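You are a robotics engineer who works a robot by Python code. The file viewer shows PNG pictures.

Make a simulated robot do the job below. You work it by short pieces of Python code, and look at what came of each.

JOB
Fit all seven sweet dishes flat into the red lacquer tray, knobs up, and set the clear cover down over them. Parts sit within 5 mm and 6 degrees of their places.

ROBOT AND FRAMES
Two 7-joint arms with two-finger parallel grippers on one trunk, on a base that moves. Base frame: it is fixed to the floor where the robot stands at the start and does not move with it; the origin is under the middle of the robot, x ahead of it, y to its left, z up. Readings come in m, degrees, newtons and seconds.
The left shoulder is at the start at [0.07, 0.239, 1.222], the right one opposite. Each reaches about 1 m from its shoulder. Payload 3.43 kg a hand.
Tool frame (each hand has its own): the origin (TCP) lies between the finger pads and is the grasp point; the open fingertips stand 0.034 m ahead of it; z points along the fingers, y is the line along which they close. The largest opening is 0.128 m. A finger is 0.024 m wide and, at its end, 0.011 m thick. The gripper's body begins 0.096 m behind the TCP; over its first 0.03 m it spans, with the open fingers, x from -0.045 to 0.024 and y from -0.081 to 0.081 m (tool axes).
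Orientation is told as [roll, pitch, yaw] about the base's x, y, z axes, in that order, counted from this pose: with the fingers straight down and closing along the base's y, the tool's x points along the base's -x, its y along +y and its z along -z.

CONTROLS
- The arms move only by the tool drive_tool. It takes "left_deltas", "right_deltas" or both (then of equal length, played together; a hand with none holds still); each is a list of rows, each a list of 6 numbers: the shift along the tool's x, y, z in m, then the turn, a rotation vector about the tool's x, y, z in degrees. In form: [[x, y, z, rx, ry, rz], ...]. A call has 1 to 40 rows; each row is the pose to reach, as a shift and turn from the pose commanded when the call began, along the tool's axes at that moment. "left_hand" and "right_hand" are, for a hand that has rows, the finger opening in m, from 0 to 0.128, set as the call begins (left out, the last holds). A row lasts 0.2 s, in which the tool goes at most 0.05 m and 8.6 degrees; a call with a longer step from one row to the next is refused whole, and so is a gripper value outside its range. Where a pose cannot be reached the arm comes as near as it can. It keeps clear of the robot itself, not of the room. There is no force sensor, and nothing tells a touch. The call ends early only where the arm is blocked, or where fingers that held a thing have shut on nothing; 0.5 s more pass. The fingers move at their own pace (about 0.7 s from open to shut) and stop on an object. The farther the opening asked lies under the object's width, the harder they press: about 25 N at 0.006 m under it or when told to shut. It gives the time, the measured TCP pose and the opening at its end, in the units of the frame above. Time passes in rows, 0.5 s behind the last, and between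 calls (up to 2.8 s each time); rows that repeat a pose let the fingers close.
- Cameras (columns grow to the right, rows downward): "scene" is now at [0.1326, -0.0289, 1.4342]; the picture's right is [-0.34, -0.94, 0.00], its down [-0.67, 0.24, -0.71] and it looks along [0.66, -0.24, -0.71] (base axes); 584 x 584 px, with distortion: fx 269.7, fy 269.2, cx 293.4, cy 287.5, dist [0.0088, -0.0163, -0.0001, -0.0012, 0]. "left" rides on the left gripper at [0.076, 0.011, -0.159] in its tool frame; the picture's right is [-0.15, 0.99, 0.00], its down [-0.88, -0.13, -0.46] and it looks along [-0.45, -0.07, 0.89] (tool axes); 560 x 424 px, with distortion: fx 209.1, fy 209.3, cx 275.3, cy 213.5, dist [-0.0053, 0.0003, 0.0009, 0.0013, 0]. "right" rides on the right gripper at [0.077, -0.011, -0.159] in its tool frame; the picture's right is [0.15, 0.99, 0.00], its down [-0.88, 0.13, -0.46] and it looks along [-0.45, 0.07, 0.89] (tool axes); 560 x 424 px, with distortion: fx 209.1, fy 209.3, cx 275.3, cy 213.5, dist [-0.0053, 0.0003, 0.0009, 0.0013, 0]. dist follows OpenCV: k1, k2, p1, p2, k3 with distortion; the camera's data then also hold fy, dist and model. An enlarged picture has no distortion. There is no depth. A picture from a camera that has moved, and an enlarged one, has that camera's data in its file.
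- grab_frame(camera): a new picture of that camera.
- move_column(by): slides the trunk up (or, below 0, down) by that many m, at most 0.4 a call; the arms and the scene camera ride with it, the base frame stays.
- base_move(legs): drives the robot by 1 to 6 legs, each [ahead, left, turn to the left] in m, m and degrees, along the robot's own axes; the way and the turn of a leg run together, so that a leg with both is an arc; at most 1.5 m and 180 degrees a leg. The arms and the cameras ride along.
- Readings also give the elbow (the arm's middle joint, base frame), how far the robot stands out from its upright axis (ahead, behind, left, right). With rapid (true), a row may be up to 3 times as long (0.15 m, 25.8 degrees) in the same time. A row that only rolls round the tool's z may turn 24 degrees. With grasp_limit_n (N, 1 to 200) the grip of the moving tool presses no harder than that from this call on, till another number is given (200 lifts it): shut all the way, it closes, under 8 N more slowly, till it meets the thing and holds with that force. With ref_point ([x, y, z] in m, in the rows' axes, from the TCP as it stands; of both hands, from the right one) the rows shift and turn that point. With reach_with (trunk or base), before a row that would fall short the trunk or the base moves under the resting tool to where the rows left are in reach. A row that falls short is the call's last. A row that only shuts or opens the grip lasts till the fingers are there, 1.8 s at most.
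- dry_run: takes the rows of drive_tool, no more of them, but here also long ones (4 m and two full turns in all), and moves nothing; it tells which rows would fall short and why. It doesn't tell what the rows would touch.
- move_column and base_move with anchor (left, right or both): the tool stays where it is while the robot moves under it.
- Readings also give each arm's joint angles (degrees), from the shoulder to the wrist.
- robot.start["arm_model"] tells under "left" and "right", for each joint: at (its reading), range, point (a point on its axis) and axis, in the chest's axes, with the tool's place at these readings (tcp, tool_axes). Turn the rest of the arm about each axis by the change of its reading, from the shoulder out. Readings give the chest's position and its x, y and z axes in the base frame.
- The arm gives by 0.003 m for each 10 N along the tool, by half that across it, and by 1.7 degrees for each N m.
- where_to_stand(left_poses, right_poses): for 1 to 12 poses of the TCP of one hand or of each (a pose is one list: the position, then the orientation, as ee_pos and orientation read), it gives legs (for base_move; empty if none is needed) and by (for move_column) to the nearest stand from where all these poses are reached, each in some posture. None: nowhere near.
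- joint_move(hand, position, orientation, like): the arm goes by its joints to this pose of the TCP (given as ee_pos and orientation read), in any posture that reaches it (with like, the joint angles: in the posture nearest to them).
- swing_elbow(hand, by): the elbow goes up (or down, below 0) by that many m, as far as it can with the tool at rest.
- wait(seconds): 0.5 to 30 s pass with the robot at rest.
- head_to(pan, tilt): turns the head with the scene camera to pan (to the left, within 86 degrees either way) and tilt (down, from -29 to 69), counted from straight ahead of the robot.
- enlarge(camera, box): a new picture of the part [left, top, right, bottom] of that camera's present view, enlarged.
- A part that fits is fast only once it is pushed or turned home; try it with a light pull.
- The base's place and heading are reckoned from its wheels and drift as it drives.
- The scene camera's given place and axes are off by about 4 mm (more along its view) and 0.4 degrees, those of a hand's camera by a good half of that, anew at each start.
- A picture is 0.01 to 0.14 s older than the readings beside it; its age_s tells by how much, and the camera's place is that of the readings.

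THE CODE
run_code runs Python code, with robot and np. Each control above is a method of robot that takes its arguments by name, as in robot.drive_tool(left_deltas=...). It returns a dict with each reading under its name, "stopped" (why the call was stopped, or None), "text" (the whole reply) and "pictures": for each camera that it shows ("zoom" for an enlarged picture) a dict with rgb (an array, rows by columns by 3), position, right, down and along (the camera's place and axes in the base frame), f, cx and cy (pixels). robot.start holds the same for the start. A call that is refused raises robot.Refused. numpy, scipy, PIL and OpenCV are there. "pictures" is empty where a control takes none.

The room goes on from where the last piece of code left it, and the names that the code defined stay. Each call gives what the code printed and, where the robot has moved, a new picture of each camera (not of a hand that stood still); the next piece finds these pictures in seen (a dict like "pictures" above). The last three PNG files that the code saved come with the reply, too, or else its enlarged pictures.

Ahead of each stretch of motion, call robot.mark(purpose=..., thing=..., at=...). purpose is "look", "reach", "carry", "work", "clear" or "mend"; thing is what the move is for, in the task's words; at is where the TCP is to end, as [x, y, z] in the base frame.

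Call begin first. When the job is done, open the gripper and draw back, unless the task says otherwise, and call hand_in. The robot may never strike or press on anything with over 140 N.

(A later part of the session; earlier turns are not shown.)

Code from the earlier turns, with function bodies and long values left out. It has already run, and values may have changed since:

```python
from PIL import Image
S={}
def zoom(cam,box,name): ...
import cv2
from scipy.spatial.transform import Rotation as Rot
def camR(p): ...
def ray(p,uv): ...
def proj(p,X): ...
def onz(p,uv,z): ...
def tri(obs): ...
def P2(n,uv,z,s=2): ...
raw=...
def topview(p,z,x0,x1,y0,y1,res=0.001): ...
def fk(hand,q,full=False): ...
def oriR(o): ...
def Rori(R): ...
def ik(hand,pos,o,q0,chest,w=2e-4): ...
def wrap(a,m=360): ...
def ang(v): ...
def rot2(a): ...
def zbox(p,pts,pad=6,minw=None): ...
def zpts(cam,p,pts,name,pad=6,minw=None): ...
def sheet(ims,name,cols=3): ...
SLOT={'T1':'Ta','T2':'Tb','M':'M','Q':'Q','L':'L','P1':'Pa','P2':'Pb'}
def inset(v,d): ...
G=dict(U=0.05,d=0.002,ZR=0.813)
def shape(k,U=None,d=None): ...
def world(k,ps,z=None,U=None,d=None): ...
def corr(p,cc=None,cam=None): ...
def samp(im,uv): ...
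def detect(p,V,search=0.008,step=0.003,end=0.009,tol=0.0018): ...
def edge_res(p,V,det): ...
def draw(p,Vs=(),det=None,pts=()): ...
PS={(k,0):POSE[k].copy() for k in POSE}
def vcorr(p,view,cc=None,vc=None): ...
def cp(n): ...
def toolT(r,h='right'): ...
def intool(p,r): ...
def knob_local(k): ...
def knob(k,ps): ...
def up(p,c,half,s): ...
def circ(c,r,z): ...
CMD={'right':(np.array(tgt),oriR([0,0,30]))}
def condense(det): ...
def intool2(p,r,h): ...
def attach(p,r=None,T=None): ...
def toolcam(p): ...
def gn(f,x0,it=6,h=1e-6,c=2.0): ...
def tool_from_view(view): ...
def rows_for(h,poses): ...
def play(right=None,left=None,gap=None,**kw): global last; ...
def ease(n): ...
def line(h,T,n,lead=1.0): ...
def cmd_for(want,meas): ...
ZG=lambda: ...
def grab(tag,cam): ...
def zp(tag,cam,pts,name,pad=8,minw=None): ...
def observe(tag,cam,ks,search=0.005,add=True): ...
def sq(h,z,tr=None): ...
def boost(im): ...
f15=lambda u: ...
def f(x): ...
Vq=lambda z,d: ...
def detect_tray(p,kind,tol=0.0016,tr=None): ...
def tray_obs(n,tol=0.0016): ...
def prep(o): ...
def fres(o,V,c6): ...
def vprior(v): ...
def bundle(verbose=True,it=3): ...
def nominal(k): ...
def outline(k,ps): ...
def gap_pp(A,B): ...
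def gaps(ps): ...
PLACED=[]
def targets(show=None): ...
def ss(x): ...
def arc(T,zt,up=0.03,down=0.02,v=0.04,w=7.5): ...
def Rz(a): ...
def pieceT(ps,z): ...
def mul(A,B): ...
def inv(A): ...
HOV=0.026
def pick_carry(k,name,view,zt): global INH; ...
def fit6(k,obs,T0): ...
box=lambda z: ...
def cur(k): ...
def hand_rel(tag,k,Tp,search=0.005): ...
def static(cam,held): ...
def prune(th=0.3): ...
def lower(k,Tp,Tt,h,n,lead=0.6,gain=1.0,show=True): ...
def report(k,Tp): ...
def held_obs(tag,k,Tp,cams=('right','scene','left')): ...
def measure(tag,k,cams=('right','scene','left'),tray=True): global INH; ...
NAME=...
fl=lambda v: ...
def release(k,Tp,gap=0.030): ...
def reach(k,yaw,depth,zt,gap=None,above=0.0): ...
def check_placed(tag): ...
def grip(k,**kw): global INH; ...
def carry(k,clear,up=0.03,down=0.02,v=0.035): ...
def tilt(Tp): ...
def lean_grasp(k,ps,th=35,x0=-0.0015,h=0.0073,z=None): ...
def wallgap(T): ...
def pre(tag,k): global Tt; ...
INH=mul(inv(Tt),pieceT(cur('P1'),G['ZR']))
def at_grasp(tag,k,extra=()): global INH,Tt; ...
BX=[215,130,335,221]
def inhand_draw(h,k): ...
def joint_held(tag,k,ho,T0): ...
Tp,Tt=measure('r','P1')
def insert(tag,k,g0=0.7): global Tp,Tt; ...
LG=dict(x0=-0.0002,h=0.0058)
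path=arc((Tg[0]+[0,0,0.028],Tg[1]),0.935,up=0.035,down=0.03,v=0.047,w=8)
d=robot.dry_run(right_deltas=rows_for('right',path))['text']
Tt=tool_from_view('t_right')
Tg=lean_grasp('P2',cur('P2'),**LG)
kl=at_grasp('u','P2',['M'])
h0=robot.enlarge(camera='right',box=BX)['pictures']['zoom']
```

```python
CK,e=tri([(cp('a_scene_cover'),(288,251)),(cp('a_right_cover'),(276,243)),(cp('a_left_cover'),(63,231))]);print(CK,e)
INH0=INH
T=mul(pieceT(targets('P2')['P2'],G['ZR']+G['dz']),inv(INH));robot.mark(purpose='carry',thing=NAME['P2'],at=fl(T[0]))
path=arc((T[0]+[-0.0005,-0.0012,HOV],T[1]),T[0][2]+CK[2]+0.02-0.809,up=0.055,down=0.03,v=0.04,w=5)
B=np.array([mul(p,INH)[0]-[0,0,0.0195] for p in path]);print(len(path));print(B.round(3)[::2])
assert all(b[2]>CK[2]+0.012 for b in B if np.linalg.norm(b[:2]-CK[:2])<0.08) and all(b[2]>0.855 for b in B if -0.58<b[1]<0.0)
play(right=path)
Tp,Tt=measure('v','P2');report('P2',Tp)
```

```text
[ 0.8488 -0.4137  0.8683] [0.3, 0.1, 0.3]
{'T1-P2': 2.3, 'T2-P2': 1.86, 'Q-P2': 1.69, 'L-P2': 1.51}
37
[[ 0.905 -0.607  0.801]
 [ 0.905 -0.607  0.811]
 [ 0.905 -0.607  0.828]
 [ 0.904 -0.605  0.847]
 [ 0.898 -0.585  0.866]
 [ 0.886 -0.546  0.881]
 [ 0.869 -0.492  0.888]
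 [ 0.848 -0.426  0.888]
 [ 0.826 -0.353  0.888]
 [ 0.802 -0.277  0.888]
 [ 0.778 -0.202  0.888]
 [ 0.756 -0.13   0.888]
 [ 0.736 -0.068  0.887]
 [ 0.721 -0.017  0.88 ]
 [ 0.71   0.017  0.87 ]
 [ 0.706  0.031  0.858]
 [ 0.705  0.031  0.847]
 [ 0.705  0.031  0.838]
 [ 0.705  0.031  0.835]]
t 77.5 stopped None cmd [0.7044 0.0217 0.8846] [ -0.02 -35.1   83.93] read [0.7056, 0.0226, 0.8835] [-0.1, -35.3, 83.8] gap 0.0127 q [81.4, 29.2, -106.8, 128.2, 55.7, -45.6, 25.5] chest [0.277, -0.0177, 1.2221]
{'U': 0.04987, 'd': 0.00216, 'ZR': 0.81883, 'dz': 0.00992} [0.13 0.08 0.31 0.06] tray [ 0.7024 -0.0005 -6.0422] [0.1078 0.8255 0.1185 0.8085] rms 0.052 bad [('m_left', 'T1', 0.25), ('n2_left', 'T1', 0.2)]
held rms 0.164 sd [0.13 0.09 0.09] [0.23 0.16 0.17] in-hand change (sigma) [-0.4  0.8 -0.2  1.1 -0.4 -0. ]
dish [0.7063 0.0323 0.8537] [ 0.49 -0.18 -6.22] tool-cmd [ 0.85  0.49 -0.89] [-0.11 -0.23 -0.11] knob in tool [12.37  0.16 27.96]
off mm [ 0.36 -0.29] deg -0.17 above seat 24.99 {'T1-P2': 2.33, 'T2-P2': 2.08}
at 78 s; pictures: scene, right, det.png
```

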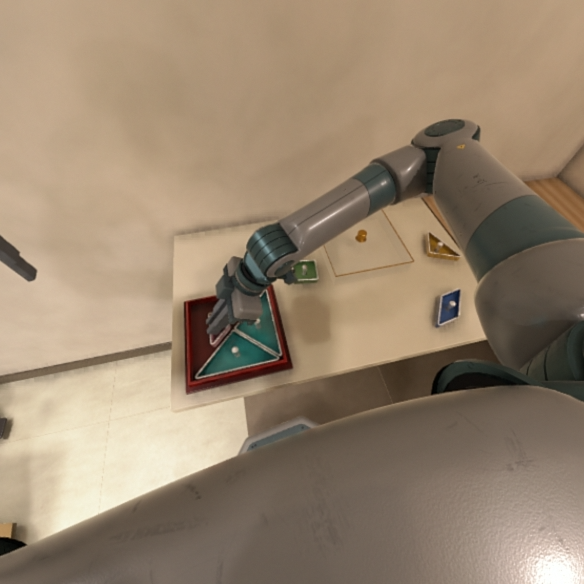

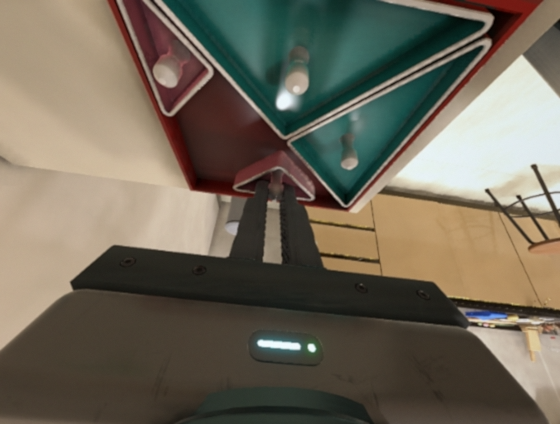

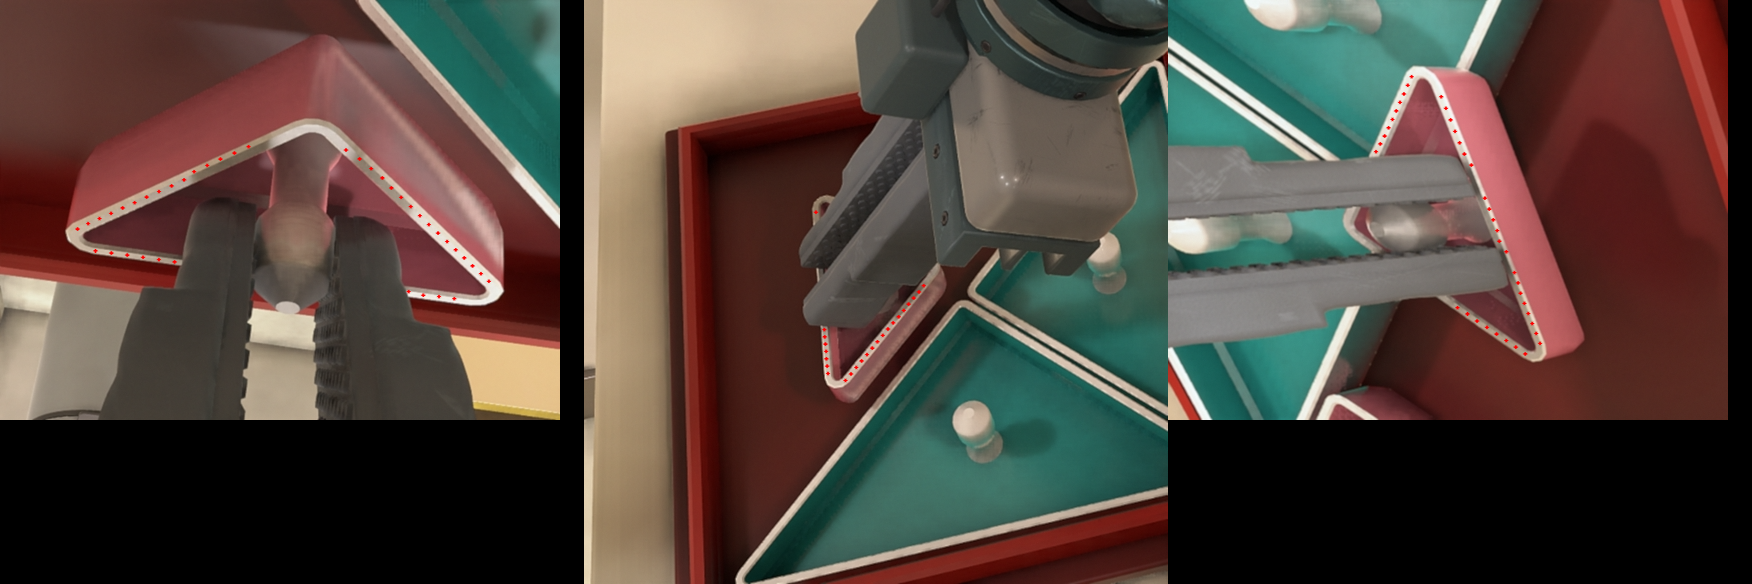

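```python
BIAS={'P2':np.array([-0.0003,-0.0003,0])}
def lower(k,Tp,Tt,h,n,lead=0.6,gain=1.0):
    tg=pieceT(targets()[k]+BIAS.get(k,0),G['ZR']+G['dz']+h)
    tg=(np.r_[Tp[0][:2]+gain*(tg[0]-Tp[0])[:2],tg[0][2]],Rot.from_rotvec(gain*Rot.from_matrix(tg[1]@Tp[1].T).as_rotvec()).as_matrix()@Tp[1])
    play(right=line('right',cmd_for(mul(tg,inv(INH)),Tt),n,lead))
insert('w','P2')
```

```text
t 79.1 stopped None cmd [0.7041 0.022  0.8636] [  0.13 -34.76  83.96] read [0.7065, 0.0235, 0.8636] [0.1, -34.9, 84.1] gap 0.0127 q [79.6, 28.6, -107.8, 126.4, 54.7, -44.9, 24.3] chest [0.2769, -0.0177, 1.2221]
{'U': 0.04988, 'd': 0.00216, 'ZR': 0.81888, 'dz': 0.00992} [0.13 0.08 0.3  0.06] tray [ 0.7024 -0.0004 -6.0543] [0.1078 0.8255 0.1185 0.8086] rms 0.053 bad [('m_left', 'T1', 0.25), ('n2_left', 'T1', 0.21)]
held rms 0.12 sd [0.12 0.09 0.1 ] [0.21 0.17 0.17] in-hand change (sigma) [-0.3  0.2  0.5  0.8 -1.  -0.3]
dish [0.7064 0.0327 0.8335] [-0.15  0.05 -5.82] tool-cmd [ 1.62  1.21 -0.33] [0.19 0.   0.16] knob in tool [12.43  0.13 27.59]
off mm [ 0.4  -0.05] deg 0.23 above seat 4.73 {'T1-P2': 2.66, 'T2-P2': 2.0}
t 79.9 stopped None cmd [0.7035 0.0217 0.8584] [  0.08 -34.88  83.8 ] read [0.7044, 0.0223, 0.8589] [0.1, -34.9, 84.1] gap 0.0127 q [79.1, 28.7, -107.9, 126.3, 54.1, -44.8, 24.2] chest [0.277, -0.0177, 1.2221]
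{'U': 0.04987, 'd': 0.00216, 'ZR': 0.8189, 'dz': 0.00992} [0.13 0.08 0.3  0.06] tray [ 0.7024 -0.0004 -6.0553] [0.1078 0.8255 0.1185 0.8086] rms 0.053 bad [('m_left', 'T1', 0.26), ('n2_left', 'T1', 0.21)]
held rms 0.118 sd [0.12 0.09 0.1 ] [0.21 0.16 0.16] in-hand change (sigma) [-0.8  0.4  0.2  0.4 -0.7 -0.3]
dish [0.7054 0.0319 0.8289] [-0.16 -0.08 -5.88] tool-cmd [1.23 0.56 0.43] [-0.02  0.03  0.38] knob in tool [12.4   0.32 27.74]
off mm [-0.62 -0.87] deg 0.17 above seat 0.13 {'T1-P2': 1.33, 'T2-P2': 0.73}
at 80 s; pictures: scene, right, det.png
```

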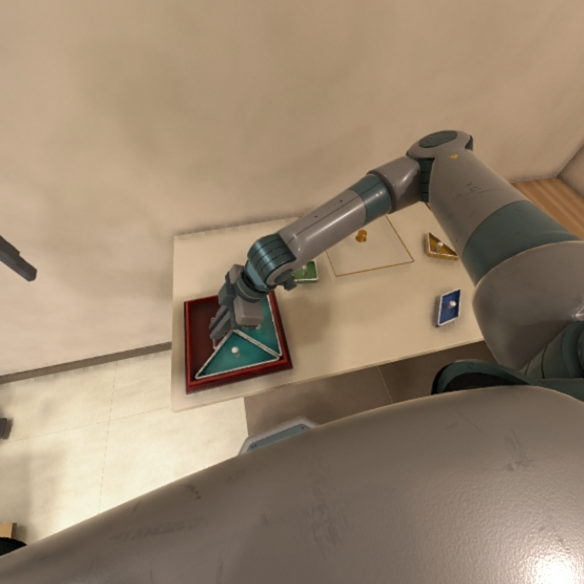

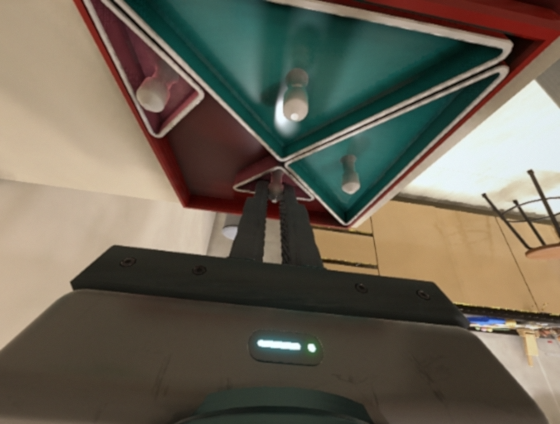

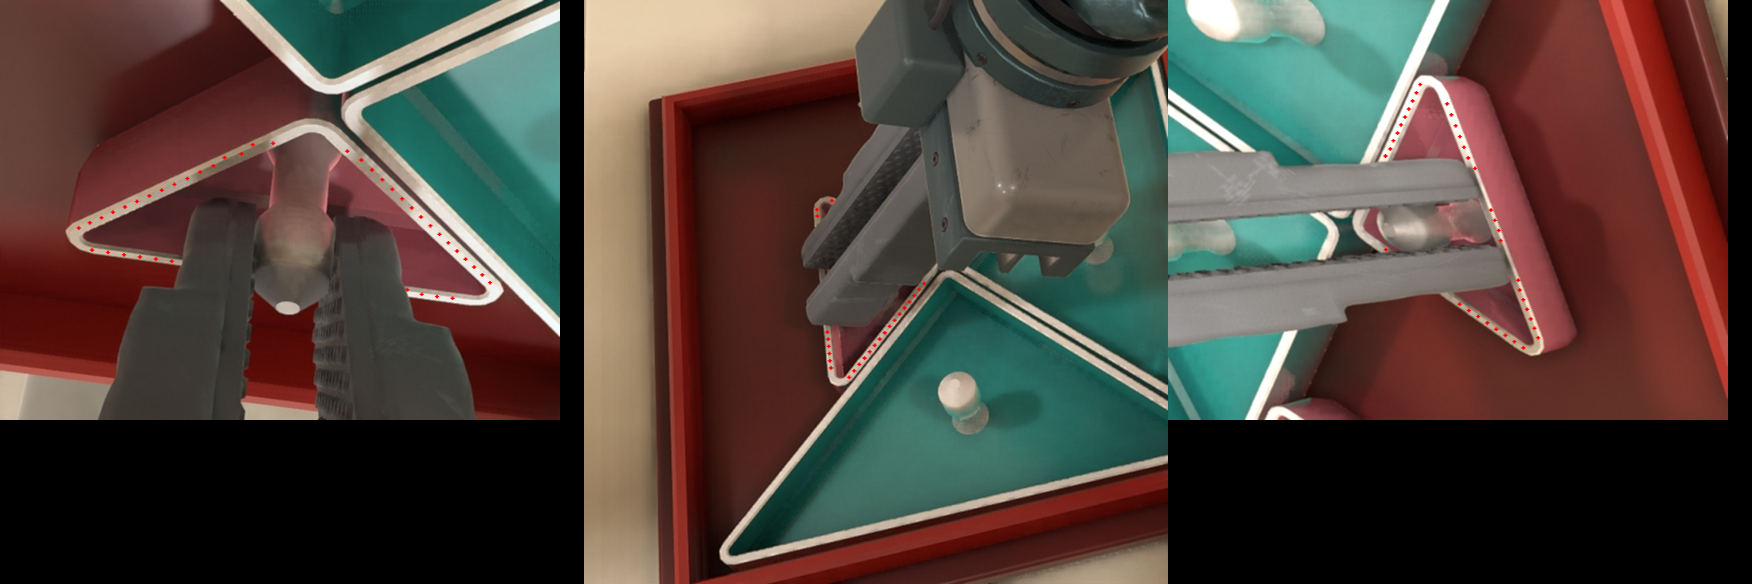

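```python
def up_grasp(k,yaw,off=(0,0),depth=0.008): return np.r_[knob(k,cur(k))+off,G['ZR']+0.034-depth],oriR([0,0,yaw])
yawL=cur('L')[2]+90;Tg=up_grasp('L',yawL);path=arc((Tg[0]+[-0.0005,-0.0005,0.033],Tg[1]),0.905,up=0.033,down=0.01,v=0.047,w=8)
print(len(path),yawL);print(np.array([T[0]+T[1]@[.012,0,.034] for T in path]).round(3)[::2])
d=robot.dry_run(right_deltas=rows_for('right',path))['text'];print(d)
```

```text
26 48.046269150139196
[[ 0.704  0.031  0.825]
 [ 0.704  0.031  0.835]
 [ 0.704  0.031  0.849]
 [ 0.7    0.011  0.863]
 [ 0.689 -0.041  0.869]
 [ 0.672 -0.117  0.869]
 [ 0.652 -0.207  0.869]
 [ 0.63  -0.301  0.869]
 [ 0.609 -0.391  0.869]
 [ 0.591 -0.468  0.866]
 [ 0.578 -0.522  0.859]
 [ 0.573 -0.544  0.85 ]
 [ 0.573 -0.544  0.845]]
right hand would fall short: row 14, 15, 16 (row 14: joint 4 at its end (1 is at the shoulder); short by 0.048 m and 4.0 degrees; another posture of the arm reaches the last pose; with reach_with the robot looks for a place from which the rows are in reach)
at 80 s; pictures: scene
```

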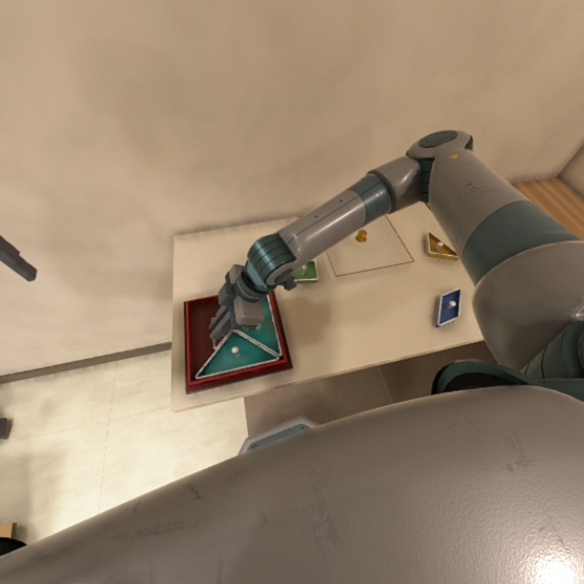

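```python
def bow(path,b):
    t0=CMD['right'][0];d=(path[-1][0]-t0)[:2];out=[]
    for t,R in path:
        u=(t-t0)[:2]@d/(d@d);out.append((t+np.r_[b,0]*4*u*(1-u),R))
    return out
path=bow(arc((Tg[0]+[-0.0005,-0.0005,0.033],Tg[1]),0.905,up=0.033,down=0.01,v=0.045,w=8),(0.08,-0.015))
d=robot.dry_run(right_deltas=rows_for('right',path))['text'];print(d);assert 'every row' in d
release('P2',Tp,gap=0.018)
robot.mark(purpose='reach',thing=NAME['L'],at=fl(Tg[0]))
play(right=path)
pre('x','L');Tg=up_grasp('L',yawL);print((Tt[0]-Tg[0])*1000)
play(right=line('right',cmd_for(Tg,Tt),6,0.2),gap=0.023)
kl=at_grasp('y','L')
```

```text
every row is in reach
t 80.7 stopped None cmd [0.7035 0.0217 0.8584] [  0.08 -34.88  83.8 ] read [0.704, 0.0224, 0.859] [0.0, -34.7, 83.6] gap 0.0178 q [78.8, 28.7, -107.7, 126.5, 53.6, -45.3, 25.0] chest [0.2769, -0.0176, 1.2221]
t 87.6 stopped None cmd [ 0.5811 -0.5352  0.8779] [ 0.    0.   48.05] read [0.5826, -0.5338, 0.8779] [0.1, 0.1, 48.1] gap 0.0178 q [102.3, 101.3, -120.8, 132.0, 75.4, -77.8, -15.2] chest [0.2744, -0.019, 1.2217]
{'U': 0.04987, 'd': 0.00215, 'ZR': 0.81889, 'dz': 0.00992} [0.13 0.08 0.29 0.06] tray [ 0.7024 -0.0004 -6.0449] [0.1078 0.8255 0.1185 0.8086] rms 0.053 bad [('m_left', 'T1', 0.26), ('n1_left', 'T1', 0.2), ('n2_left', 'T1', 0.21)]
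{'U': 0.04987, 'd': 0.00215, 'ZR': 0.81889, 'dz': 0.00992} [0.13 0.08 0.29 0.06] tray [ 0.7024 -0.0004 -6.0449] [0.1078 0.8255 0.1185 0.8086] rms 0.053 bad [('m_left', 'T1', 0.26), ('n1_left', 'T1', 0.2), ('n2_left', 'T1', 0.21)]
{'T1': [-0.53, -0.28, 0.15], 'T2': [-0.39, -0.09, -0.26], 'P1': [0.45, -0.4, 0.12], 'P2': [-0.42, -1.14, 0.08]}
tool-cmd [ 1.21  1.77 -0.02] [ 0.19  0.09 -0.03]
[ 0.6066  1.311  32.9857]
t 89.2 stopped None cmd [ 0.5805 -0.5365  0.8449] [-0.19 -0.09 48.08] read [0.5829, -0.5358, 0.8439] [-0.3, -0.2, 47.9] gap 0.0224 q [99.1, 99.5, -124.6, 130.1, 71.3, -71.4, -14.0] chest [0.2745, -0.019, 1.2217]
{'U': 0.04987, 'd': 0.00215, 'ZR': 0.81886, 'dz': 0.00992} [0.13 0.08 0.29 0.06] tray [ 0.7024 -0.0004 -6.0331] [0.1078 0.8255 0.1185 0.8086] rms 0.053 bad [('m_left', 'T1', 0.26), ('n1_left', 'T1', 0.2), ('n2_left', 'T1', 0.21)]
{'U': 0.04987, 'd': 0.00215, 'ZR': 0.81886, 'dz': 0.00992} [0.13 0.08 0.29 0.06] tray [ 0.7024 -0.0004 -6.0331] [0.1078 0.8255 0.1185 0.8086] rms 0.053 bad [('m_left', 'T1', 0.26), ('n1_left', 'T1', 0.2), ('n2_left', 'T1', 0.21)]
knob head in tool [array([ 0.2,  0.6, 22.8]), array([ 0.1,  0.5, 11.8])]
at 89 s; pictures: scene, right, det.png
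```

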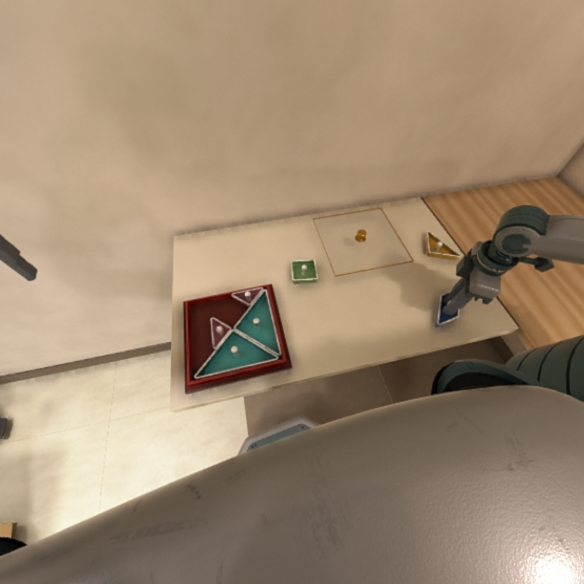

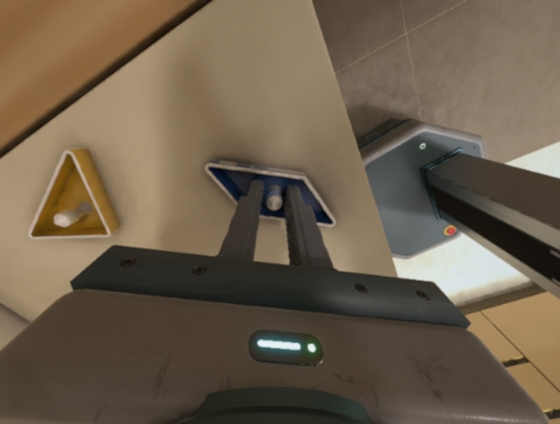

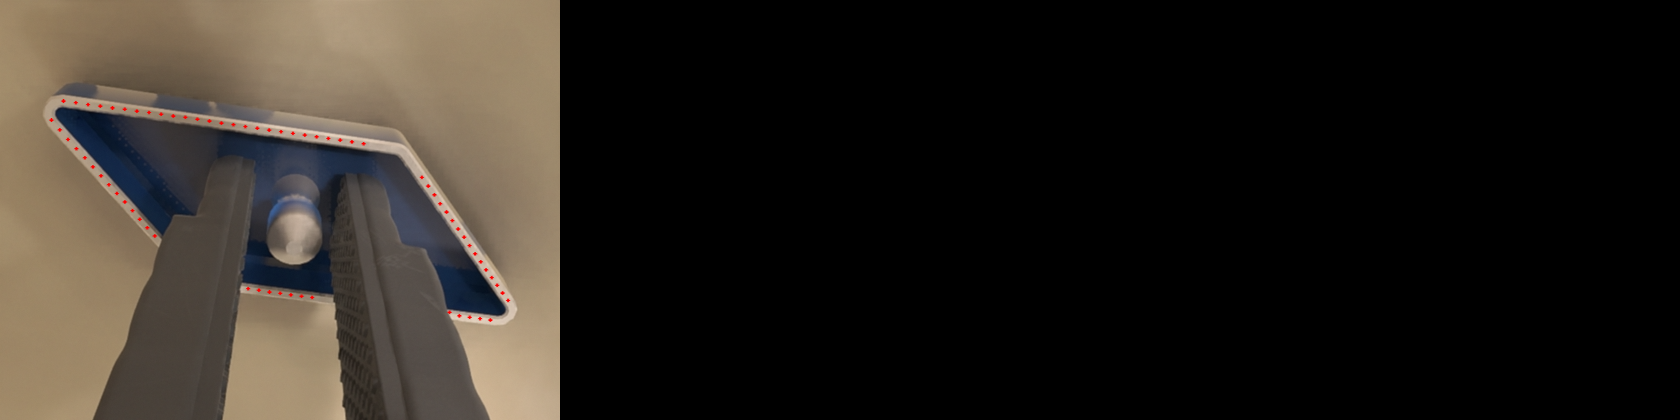

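```python
observe('y','right',['M'],search=0.003);bundle(False,2)
def path_clear(k,path):
    obst=[(knob(j,PS[j,1]),0.847,0.007) for j in PLACED]+[(knob(j,cur(j)),0.837,0.007) for j in SLOT if j not in PLACED and j!=k]+[(CK[:2],CK[2],0.015)]
    m=1
    for a,b in zip(path[:-1],path[1:]):
        for s in(0,.33,.66):
            t,R=mul((a[0]+(b[0]-a[0])*s,a[1]),INH);P=(np.c_[shape(k,d=0),np.zeros(len(shape(k)))]@R.T+t)[:,:2].astype(np.float32)
            for c,z,r in obst: m=min(m,max(-cv2.pointPolygonTest(P*1000,(c[0]*1000,c[1]*1000),True)/1000-r,t[2]-0.0195-z))
    return m
def carry(k,clear,up=0.03,down=0.025,v=0.04,b=(0,0)):
    global INH0
    INH0=INH;T=mul(pieceT(targets(k)[k]+BIAS.get(k,0),G['ZR']+G['dz']),inv(INH))
    path=bow(arc((T[0]+[-0.0008,-0.001,HOV],T[1]),T[0][2]+clear-0.809,up=up,down=down,v=v,w=6),b)
    m=path_clear(k,path);d=robot.dry_run(right_deltas=rows_for('right',path))['text'];print(len(path),m,d);assert m>0.009 and 'every row' in d
    robot.mark(purpose='carry',thing=NAME[k],at=fl(T[0]));play(right=path)
BIAS['L']=np.array([-0.0004,0,0])
grip('L');carry('L',0.865,b=(0.08,-0.015))
Tp,Tt=measure('z','L');report('L',Tp)
```

```text
{'U': 0.04987, 'd': 0.00215, 'ZR': 0.81884, 'dz': 0.00992} [0.13 0.08 0.29 0.06] tray [ 0.7024 -0.0004 -6.0317] [0.1078 0.8255 0.1185 0.8086] rms 0.053 bad [('m_left', 'T1', 0.26), ('n1_left', 'T1', 0.2), ('n2_left', 'T1', 0.21)]
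t 90.2 stopped None cmd [ 0.5805 -0.5365  0.8449] [-0.19 -0.09 48.08] read [0.5828, -0.5359, 0.8437] [-0.2, -0.1, 47.9] gap 0.0127 q [99.0, 99.5, -124.6, 130.1, 71.4, -71.4, -14.0] chest [0.2744, -0.0191, 1.2217]
{'T2-L': 1.57, 'M-L': 1.56, 'L-left': 2.08, 'L-P2': 2.07}
37 0.011784084170107456 every row is in reach
t 98.6 stopped None cmd [0.6846 0.0754 0.88  ] [-0.22 -0.2  83.87] read [0.6857, 0.0754, 0.8802] [-0.2, -0.2, 83.8] gap 0.0128 q [89.4, 1.6, -106.7, 112.3, 82.4, -74.6, 27.8] chest [0.2763, -0.0164, 1.2238]
{'U': 0.04987, 'd': 0.00215, 'ZR': 0.81884, 'dz': 0.00994} [0.13 0.08 0.29 0.06] tray [ 0.7023 -0.0005 -6.0217] [0.1078 0.8255 0.1185 0.8086] rms 0.053 bad [('m_left', 'T1', 0.26), ('n1_left', 'T1', 0.21), ('n2_left', 'T1', 0.21), ('z_scene', 'P2', 0.24)]
held rms 0.071 sd [0.08 0.06 0.1 ] [0.17 0.1  0.05] in-hand change (sigma) [-0.6  0.9 -0.2  0.5 -0.4  0.1]
dish [0.6855 0.076  0.8541] [ 0.12 -0.01 -6.04] tool-cmd [ 1.08  0.35 -0.54] [ 0.08 -0.01 -0.05] knob in tool [-0.16  0.29 25.36]
off mm [-0.34 -0.16] deg -0.02 above seat 25.35 {'T2-L': 1.22, 'P2-L': 1.89, 'L-left': 2.29}
at 99 s; pictures: scene, right, det.png
```

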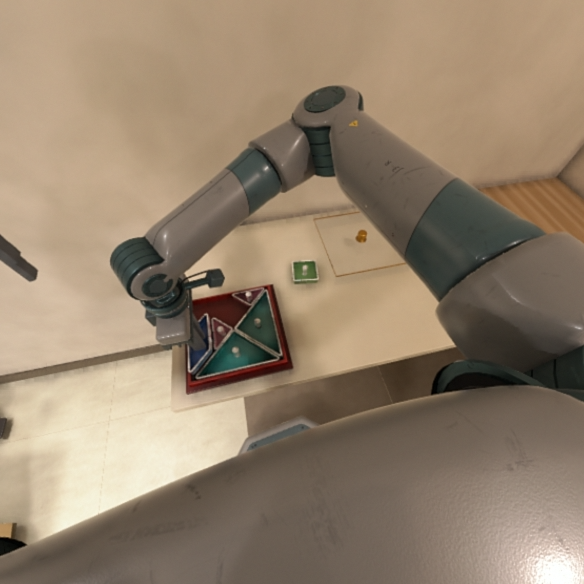

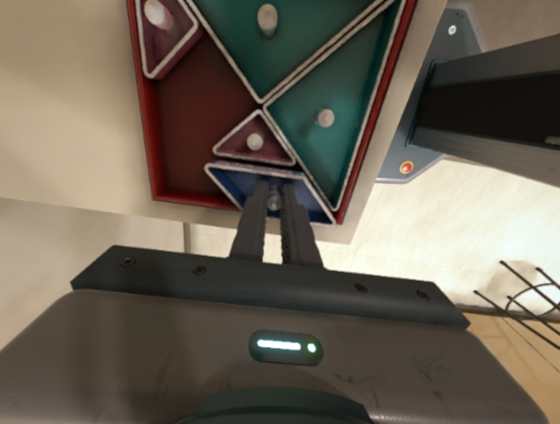

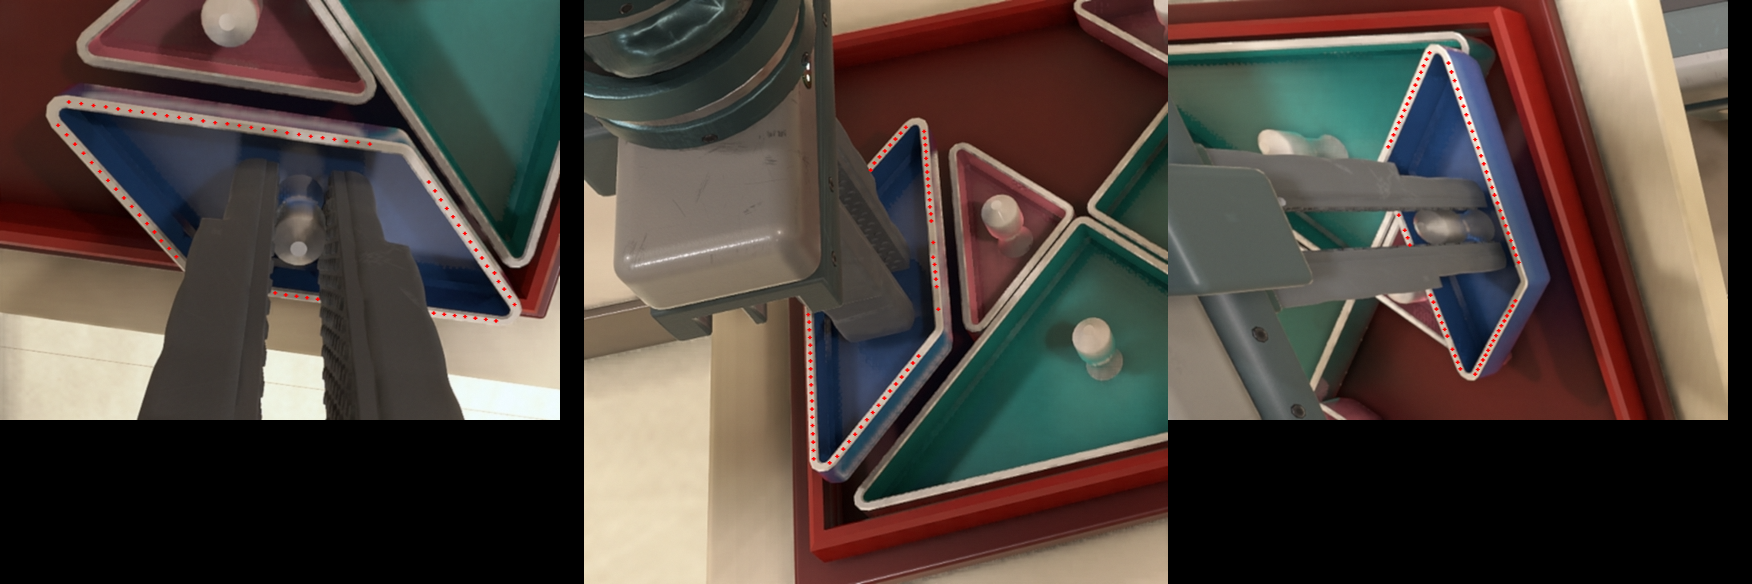

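```python
insert('A','L')
```

```text
t 100.2 stopped None cmd [0.6846 0.0755 0.8587] [-0.21 -0.12 83.88] read [0.6861, 0.0763, 0.8577] [-0.1, -0.2, 83.8] gap 0.0128 q [87.5, 1.3, -108.2, 111.3, 80.2, -73.8, 27.8] chest [0.2763, -0.0164, 1.2238]
{'U': 0.04987, 'd': 0.00215, 'ZR': 0.81879, 'dz': 0.00995} [0.13 0.08 0.29 0.05] tray [ 0.7024 -0.0004 -6.0313] [0.1078 0.8255 0.1185 0.8085] rms 0.054 bad [('m_left', 'T1', 0.26), ('n1_left', 'T1', 0.2), ('n2_left', 'T1', 0.21), ('z_scene', 'P2', 0.23), ('A1_right', 'tb', 0.23)]
held rms 0.08 sd [0.09 0.06 0.13] [0.21 0.13 0.06] in-hand change (sigma) [-0.7  0.9 -0.9  0.3 -0.4  0.1]
dish [0.6854 0.0764 0.8331] [ 0.11 -0.03 -6.05] tool-cmd [0.97 0.61 0.05] [ 0.05 -0.11 -0.07] knob in tool [-0.16  0.31 25.61]
off mm [-0.55  0.24] deg -0.02 above seat 4.38 {'T2-L': 1.32, 'P2-L': 2.28, 'L-left': 1.93}
t 101.0 stopped None cmd [0.6848 0.0754 0.8538] [-0.18 -0.03 83.9 ] read [0.6863, 0.0764, 0.8535] [-0.2, -0.2, 83.8] gap 0.0127 q [87.1, 1.2, -108.5, 110.9, 79.8, -73.6, 27.7] chest [0.2762, -0.0165, 1.2239]
{'U': 0.04986, 'd': 0.00215, 'ZR': 0.81875, 'dz': 0.00996} [0.13 0.08 0.29 0.05] tray [ 0.7024 -0.0004 -6.0347] [0.1078 0.8254 0.1185 0.8085] rms 0.054 bad [('m_left', 'T1', 0.26), ('n1_left', 'T1', 0.21), ('n2_left', 'T1', 0.21), ('z_scene', 'P2', 0.24), ('A1_right', 'tb', 0.23)]
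held rms 0.071 sd [0.08 0.06 0.09] [0.17 0.1  0.05] in-hand change (sigma) [-0.6  0.8 -0.7  0.2 -0.1  0.1]
dish [0.6858 0.0766 0.8287] [ 0.06  0.   -6.02] tool-cmd [1.21 0.88 0.5 ] [-0.   -0.18 -0.05] knob in tool [-0.15  0.27 25.56]
off mm [-0.14  0.32] deg 0.02 above seat 0.03 {'T2-L': 1.64, 'P2-L': 2.43, 'L-left': 1.81}
at 101 s; pictures: scene, right, det.png
```

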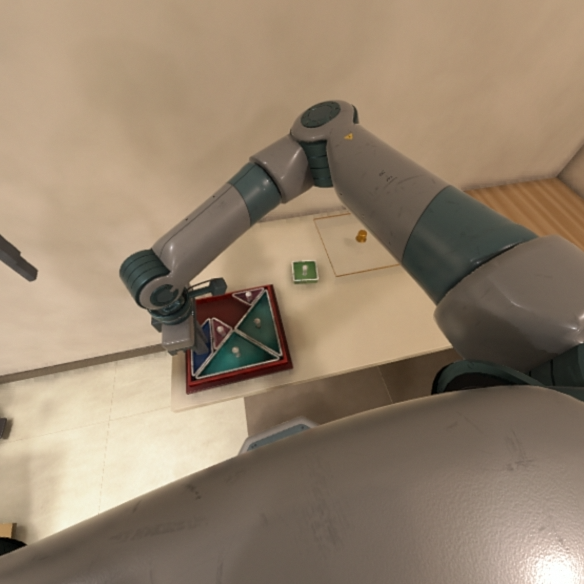

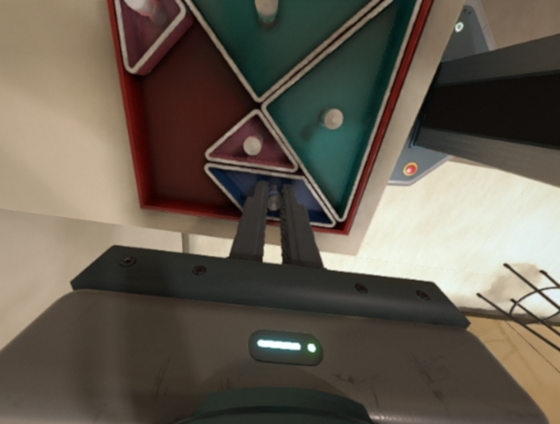

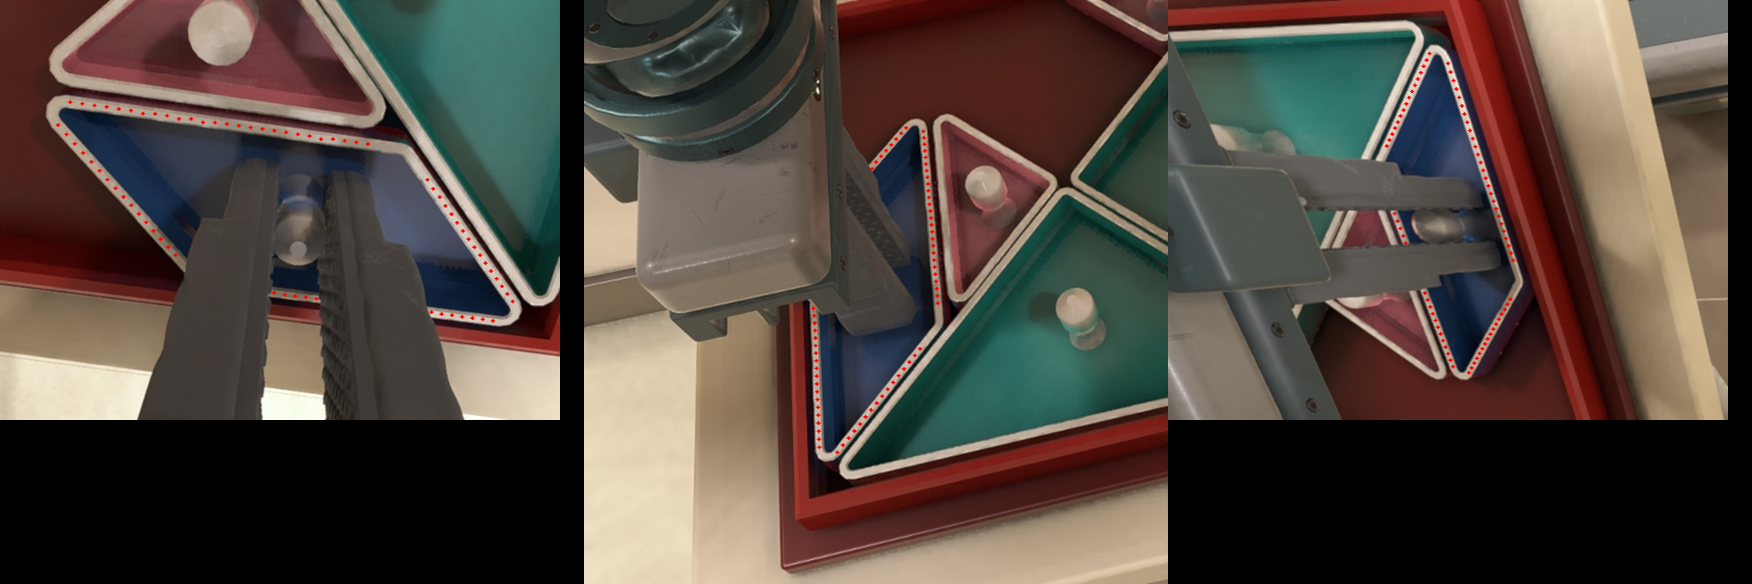

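```python
Tg=up_grasp('Q',cur('Q')[2]+180);path=arc((Tg[0]+[-0.001,-0.0005,0],Tg[1]),0.905,up=0.036,down=0.04,v=0.045,w=8)
print(np.array([T[0]+T[1]@[0,0,.034] for T in path]).round(3))
d=robot.dry_run(right_deltas=rows_for('right',path))['text'];assert 'every row' in d,d
release('L',Tp,gap=0.026)
robot.mark(purpose='reach',thing=NAME['Q'],at=fl(Tg[0]))
play(right=path)
pre('B','Q');kl=at_grasp('C','Q')
```

```text
[[ 0.685  0.075  0.823]
 [ 0.685  0.075  0.831]
 [ 0.685  0.075  0.843]
 [ 0.686  0.073  0.854]
 [ 0.692  0.06   0.864]
 [ 0.702  0.036  0.87 ]
 [ 0.715  0.004  0.871]
 [ 0.731 -0.033  0.871]
 [ 0.748 -0.073  0.871]
 [ 0.765 -0.112  0.871]
 [ 0.781 -0.15   0.871]
 [ 0.795 -0.183  0.87 ]
 [ 0.806 -0.208  0.863]
 [ 0.813 -0.224  0.851]
 [ 0.814 -0.228  0.838]
 [ 0.814 -0.228  0.824]
 [ 0.814 -0.228  0.815]
 [ 0.814 -0.228  0.811]]
t 101.6 stopped None cmd [0.6848 0.0754 0.8538] [-0.18 -0.03 83.9 ] read [0.6865, 0.075, 0.8532] [-0.1, -0.2, 83.8] gap 0.0256 q [87.0, 1.3, -108.6, 110.9, 79.8, -73.6, 27.5] chest [0.2763, -0.0164, 1.2238]
t 105.6 stopped None cmd [ 0.8143 -0.2277  0.8448] [  0.     0.   119.16] read [0.8144, -0.2268, 0.8471] [0.1, -0.1, 119.2] gap 0.0256 q [91.0, 40.3, -114.1, 111.3, 81.7, -67.7, -46.9] chest [0.2753, -0.0191, 1.2212]
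{'U': 0.04987, 'd': 0.00215, 'ZR': 0.81882, 'dz': 0.00995} [0.12 0.08 0.29 0.05] tray [ 0.7024 -0.0004 -6.0351] [0.1078 0.8255 0.1185 0.8085] rms 0.054 bad [('m_left', 'T1', 0.26), ('n1_left', 'T1', 0.21), ('n2_left', 'T1', 0.21), ('z_scene', 'P2', 0.24), ('A1_right', 'tb', 0.23)]
{'U': 0.04987, 'd': 0.00215, 'ZR': 0.81882, 'dz': 0.00995} [0.12 0.08 0.29 0.05] tray [ 0.7024 -0.0004 -6.0351] [0.1078 0.8255 0.1185 0.8085] rms 0.054 bad [('m_left', 'T1', 0.26), ('n1_left', 'T1', 0.21), ('n2_left', 'T1', 0.21), ('z_scene', 'P2', 0.24), ('A1_right', 'tb', 0.23)]
{'T1': [-0.54, -0.27, 0.15], 'T2': [-0.4, -0.13, -0.27], 'P1': [0.44, -0.39, 0.08], 'P2': [-0.5, -1.23, 0.11], 'L': [0.25, -0.3, 0.05]}
tool-cmd [0.4  0.96 0.86] [ 0.08 -0.03  0.01]
{'U': 0.04987, 'd': 0.00215, 'ZR': 0.81886, 'dz': 0.00995} [0.12 0.08 0.28 0.05] tray [ 0.7024 -0.0004 -6.0354] [0.1078 0.8255 0.1185 0.8085] rms 0.054 bad [('m_left', 'T1', 0.26), ('n1_left', 'T1', 0.21), ('n2_left', 'T1', 0.21), ('z_scene', 'P2', 0.24), ('A1_right', 'tb', 0.23)]
{'U': 0.04987, 'd': 0.00215, 'ZR': 0.81886, 'dz': 0.00995} [0.12 0.08 0.28 0.05] tray [ 0.7024 -0.0004 -6.0354] [0.1078 0.8255 0.1185 0.8085] rms 0.054 bad [('m_left', 'T1', 0.26), ('n1_left', 'T1', 0.21), ('n2_left', 'T1', 0.21), ('z_scene', 'P2', 0.24), ('A1_right', 'tb', 0.23)]
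knob head in tool [array([ 0.5, -0.3, 24.5]), array([ 0.5, -0.3, 13.5])]
at 106 s; pictures: scene, right, det.png
```

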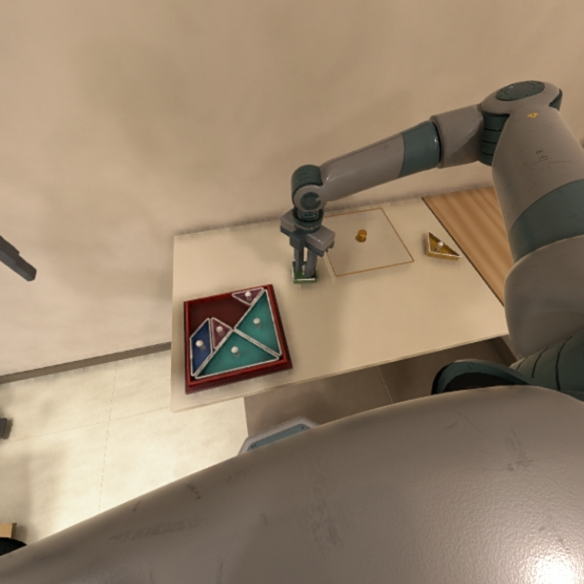

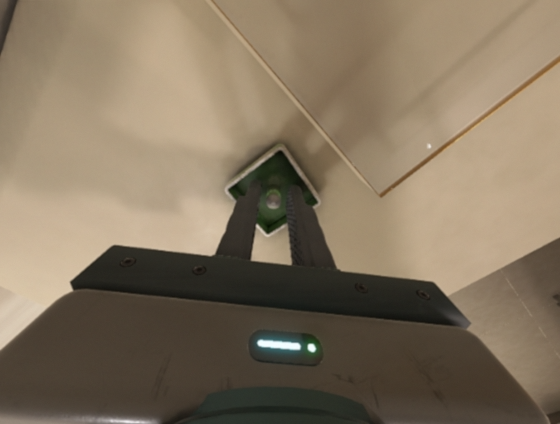

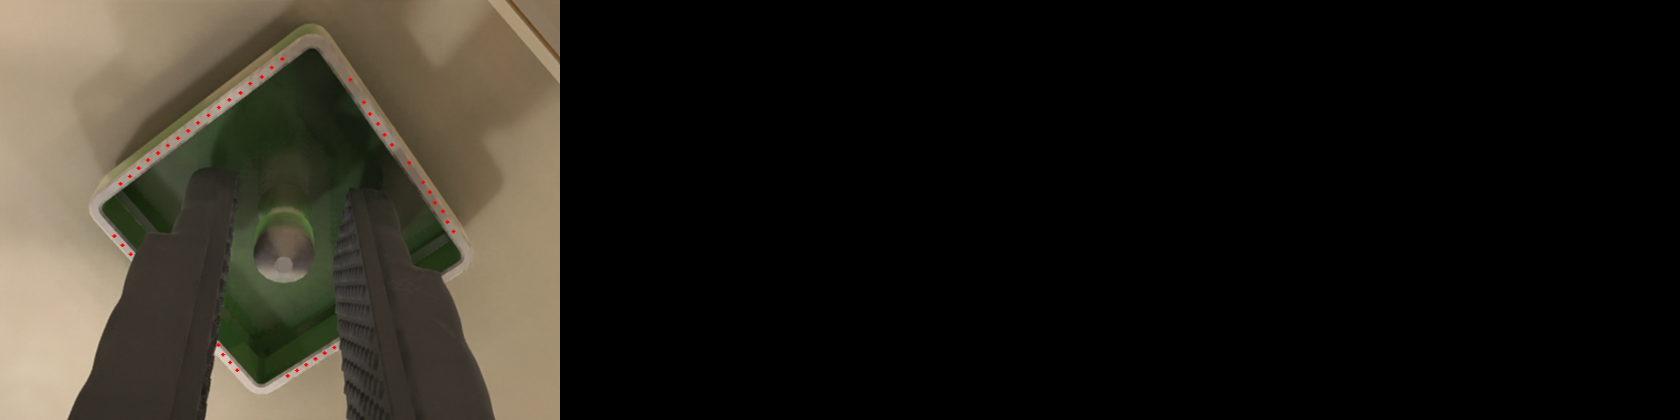

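```python
zp('C','right',[[0.752,-0.29,0.825]],'covc',minw=120)
grip('Q');INH=mul(INH,(np.zeros(3),Rz(90)))
BIAS['Q']=np.array([-0.0002,-0.0002,0])
carry('Q',0.865,up=0.04,v=0.035)
Tp,Tt=measure('D','Q');report('Q',Tp)
Image.fromarray(S['C_right_covc']['rgb']).save('covc.png')
```

```text
t 106.8 stopped None cmd [ 0.8143 -0.2277  0.8448] [  0.     0.   119.16] read [0.8141, -0.2267, 0.8468] [0.2, -0.1, 119.2] gap 0.013 q [90.9, 40.3, -114.1, 111.3, 81.7, -67.8, -47.0] chest [0.2751, -0.0189, 1.2212]
{'T1-Q': 1.82, 'T2-Q': 2.12, 'M-Q': 1.86, 'Q-far': 2.9, 'Q-P1': 1.33, 'Q-P2': 1.43}
17 0.011930233575207727 every row is in reach
t 110.5 stopped None cmd [ 0.7514 -0.007   0.8818] [ 0.09 -0.03 83.97] read [0.7525, -0.0053, 0.882] [0.1, -0.1, 84.2] gap 0.013 q [91.4, 13.5, -108.5, 111.7, 84.2, -72.5, 14.6] chest [0.2753, -0.0172, 1.2225]
{'U': 0.04987, 'd': 0.00215, 'ZR': 0.81886, 'dz': 0.00994} [0.12 0.08 0.28 0.05] tray [ 0.7024 -0.0004 -6.0355] [0.1078 0.8255 0.1185 0.8086] rms 0.055 bad [('m_left', 'T1', 0.26), ('n1_left', 'T1', 0.2), ('n2_left', 'T1', 0.21), ('z_scene', 'P2', 0.26), ('A1_right', 'tb', 0.23)]
held rms 0.073 sd [0.06 0.06 0.11] [0.15 0.15 0.13] in-hand change (sigma) [-0.7 -0.4  1.3 -0.  -0.6 -0.2]
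dish [ 0.7517 -0.006   0.8557] [ 0.02 -0.14 -5.94] tool-cmd [0.66 1.62 0.41] [ 0.01 -0.02  0.22] knob in tool [ 0.69  0.26 26.52]
off mm [-0.61  0.3 ] deg 0.09 above seat 26.93 {'T1-Q': 1.59, 'T2-Q': 1.59, 'P1-Q': 1.99, 'P2-Q': 0.89, 'Q-far': 3.54}
at 110 s; pictures: scene, right, det.png, covc.png
```

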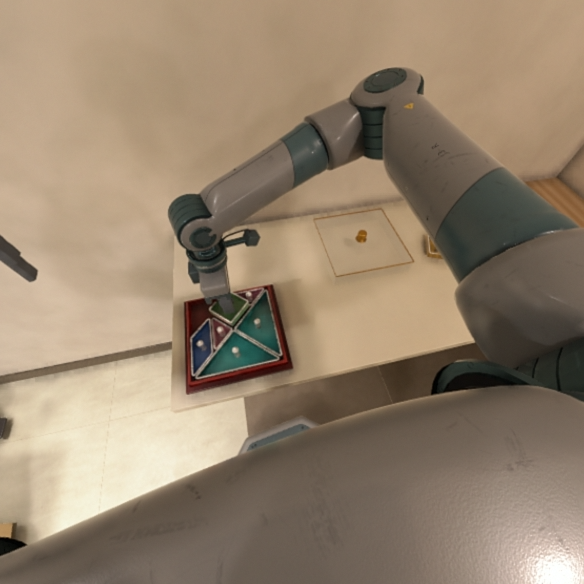

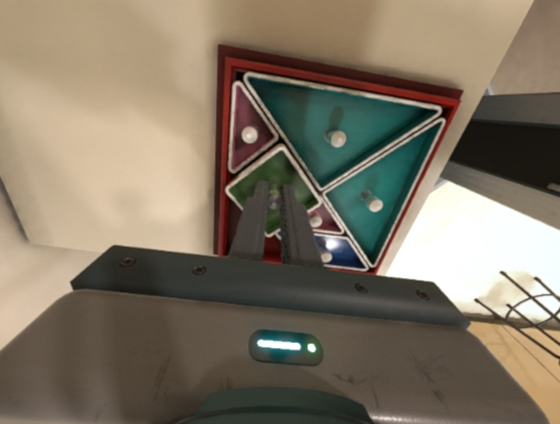

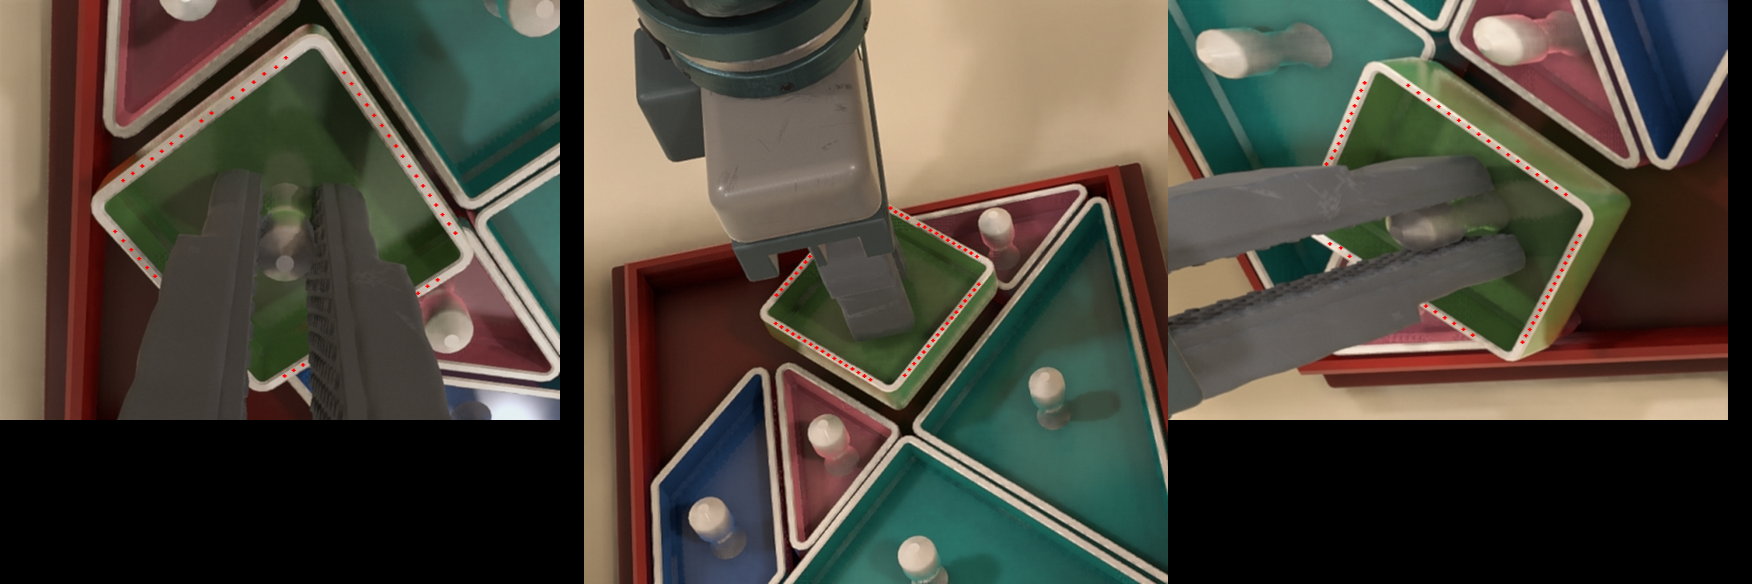

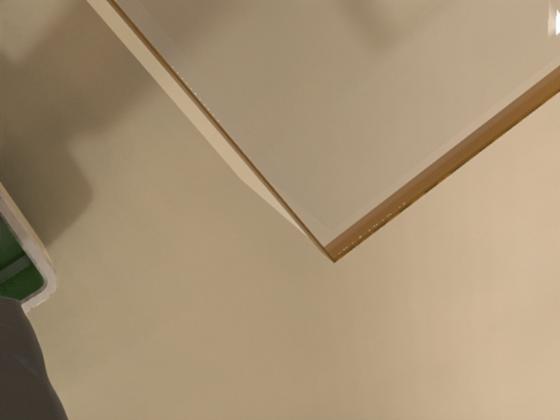

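```python
insert('E','Q')
```

```text
t 112.0 stopped None cmd [ 0.7518 -0.0074  0.8589] [ 0.18 -0.02 83.9 ] read [0.7528, -0.0062, 0.858] [0.1, -0.2, 84.2] gap 0.013 q [89.2, 13.3, -109.8, 110.6, 81.7, -71.5, 14.6] chest [0.2754, -0.0173, 1.2225]
{'U': 0.04987, 'd': 0.00215, 'ZR': 0.81887, 'dz': 0.00993} [0.12 0.08 0.28 0.05] tray [ 0.7024 -0.0004 -6.0356] [0.1078 0.8255 0.1185 0.8086] rms 0.055 bad [('m_left', 'T1', 0.26), ('n1_left', 'T1', 0.21), ('n2_left', 'T1', 0.21), ('A1_right', 'tb', 0.22), ('E1_scene', 'P1', 0.22)]
held rms 0.067 sd [0.06 0.06 0.11] [0.16 0.16 0.13] in-hand change (sigma) [-0.7 -0.3  1.   0.2 -0.3 -0.2]
dish [ 0.752  -0.0067  0.8319] [ 0.12 -0.02 -5.92] tool-cmd [ 0.56  1.24 -0.36] [-0.04 -0.09  0.29] knob in tool [ 0.65  0.25 26.64]
off mm [-0.41 -0.31] deg 0.11 above seat 3.11 {'T1-Q': 1.37, 'T2-Q': 2.17, 'P1-Q': 1.4, 'P2-Q': 1.5, 'Q-far': 3.27}
t 112.7 stopped None cmd [ 0.752  -0.0072  0.8553] [ 0.2   0.08 83.82] read [0.7523, -0.0058, 0.8545] [0.1, -0.1, 83.7] gap 0.013 q [88.8, 13.2, -109.9, 110.3, 81.5, -71.4, 14.9] chest [0.2753, -0.0173, 1.2225]
{'U': 0.04987, 'd': 0.00215, 'ZR': 0.81887, 'dz': 0.00993} [0.12 0.07 0.28 0.05] tray [ 0.7024 -0.0004 -6.0306] [0.1078 0.8255 0.1185 0.8086] rms 0.055 bad [('m_left', 'T1', 0.26), ('n1_left', 'T1', 0.21), ('n2_left', 'T1', 0.21), ('A1_right', 'tb', 0.22), ('E1_scene', 'P1', 0.22)]
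held rms 0.051 sd [0.06 0.06 0.1 ] [0.15 0.15 0.13] in-hand change (sigma) [-0.6 -0.3  1.3 -0.1 -0.2 -0.1]
dish [ 0.7525 -0.0065  0.8288] [-0.   -0.01 -6.39] tool-cmd [ 0.82  1.28 -0.04] [-0.07 -0.13 -0.13] knob in tool [ 0.63  0.23 26.51]
off mm [ 0.1  -0.14] deg -0.36 above seat -0.04 {'T1-Q': 1.61, 'T2-Q': 2.14, 'P1-Q': 1.04, 'P2-Q': 1.47, 'Q-far': 2.78}
at 113 s; pictures: scene, right, det.png
```

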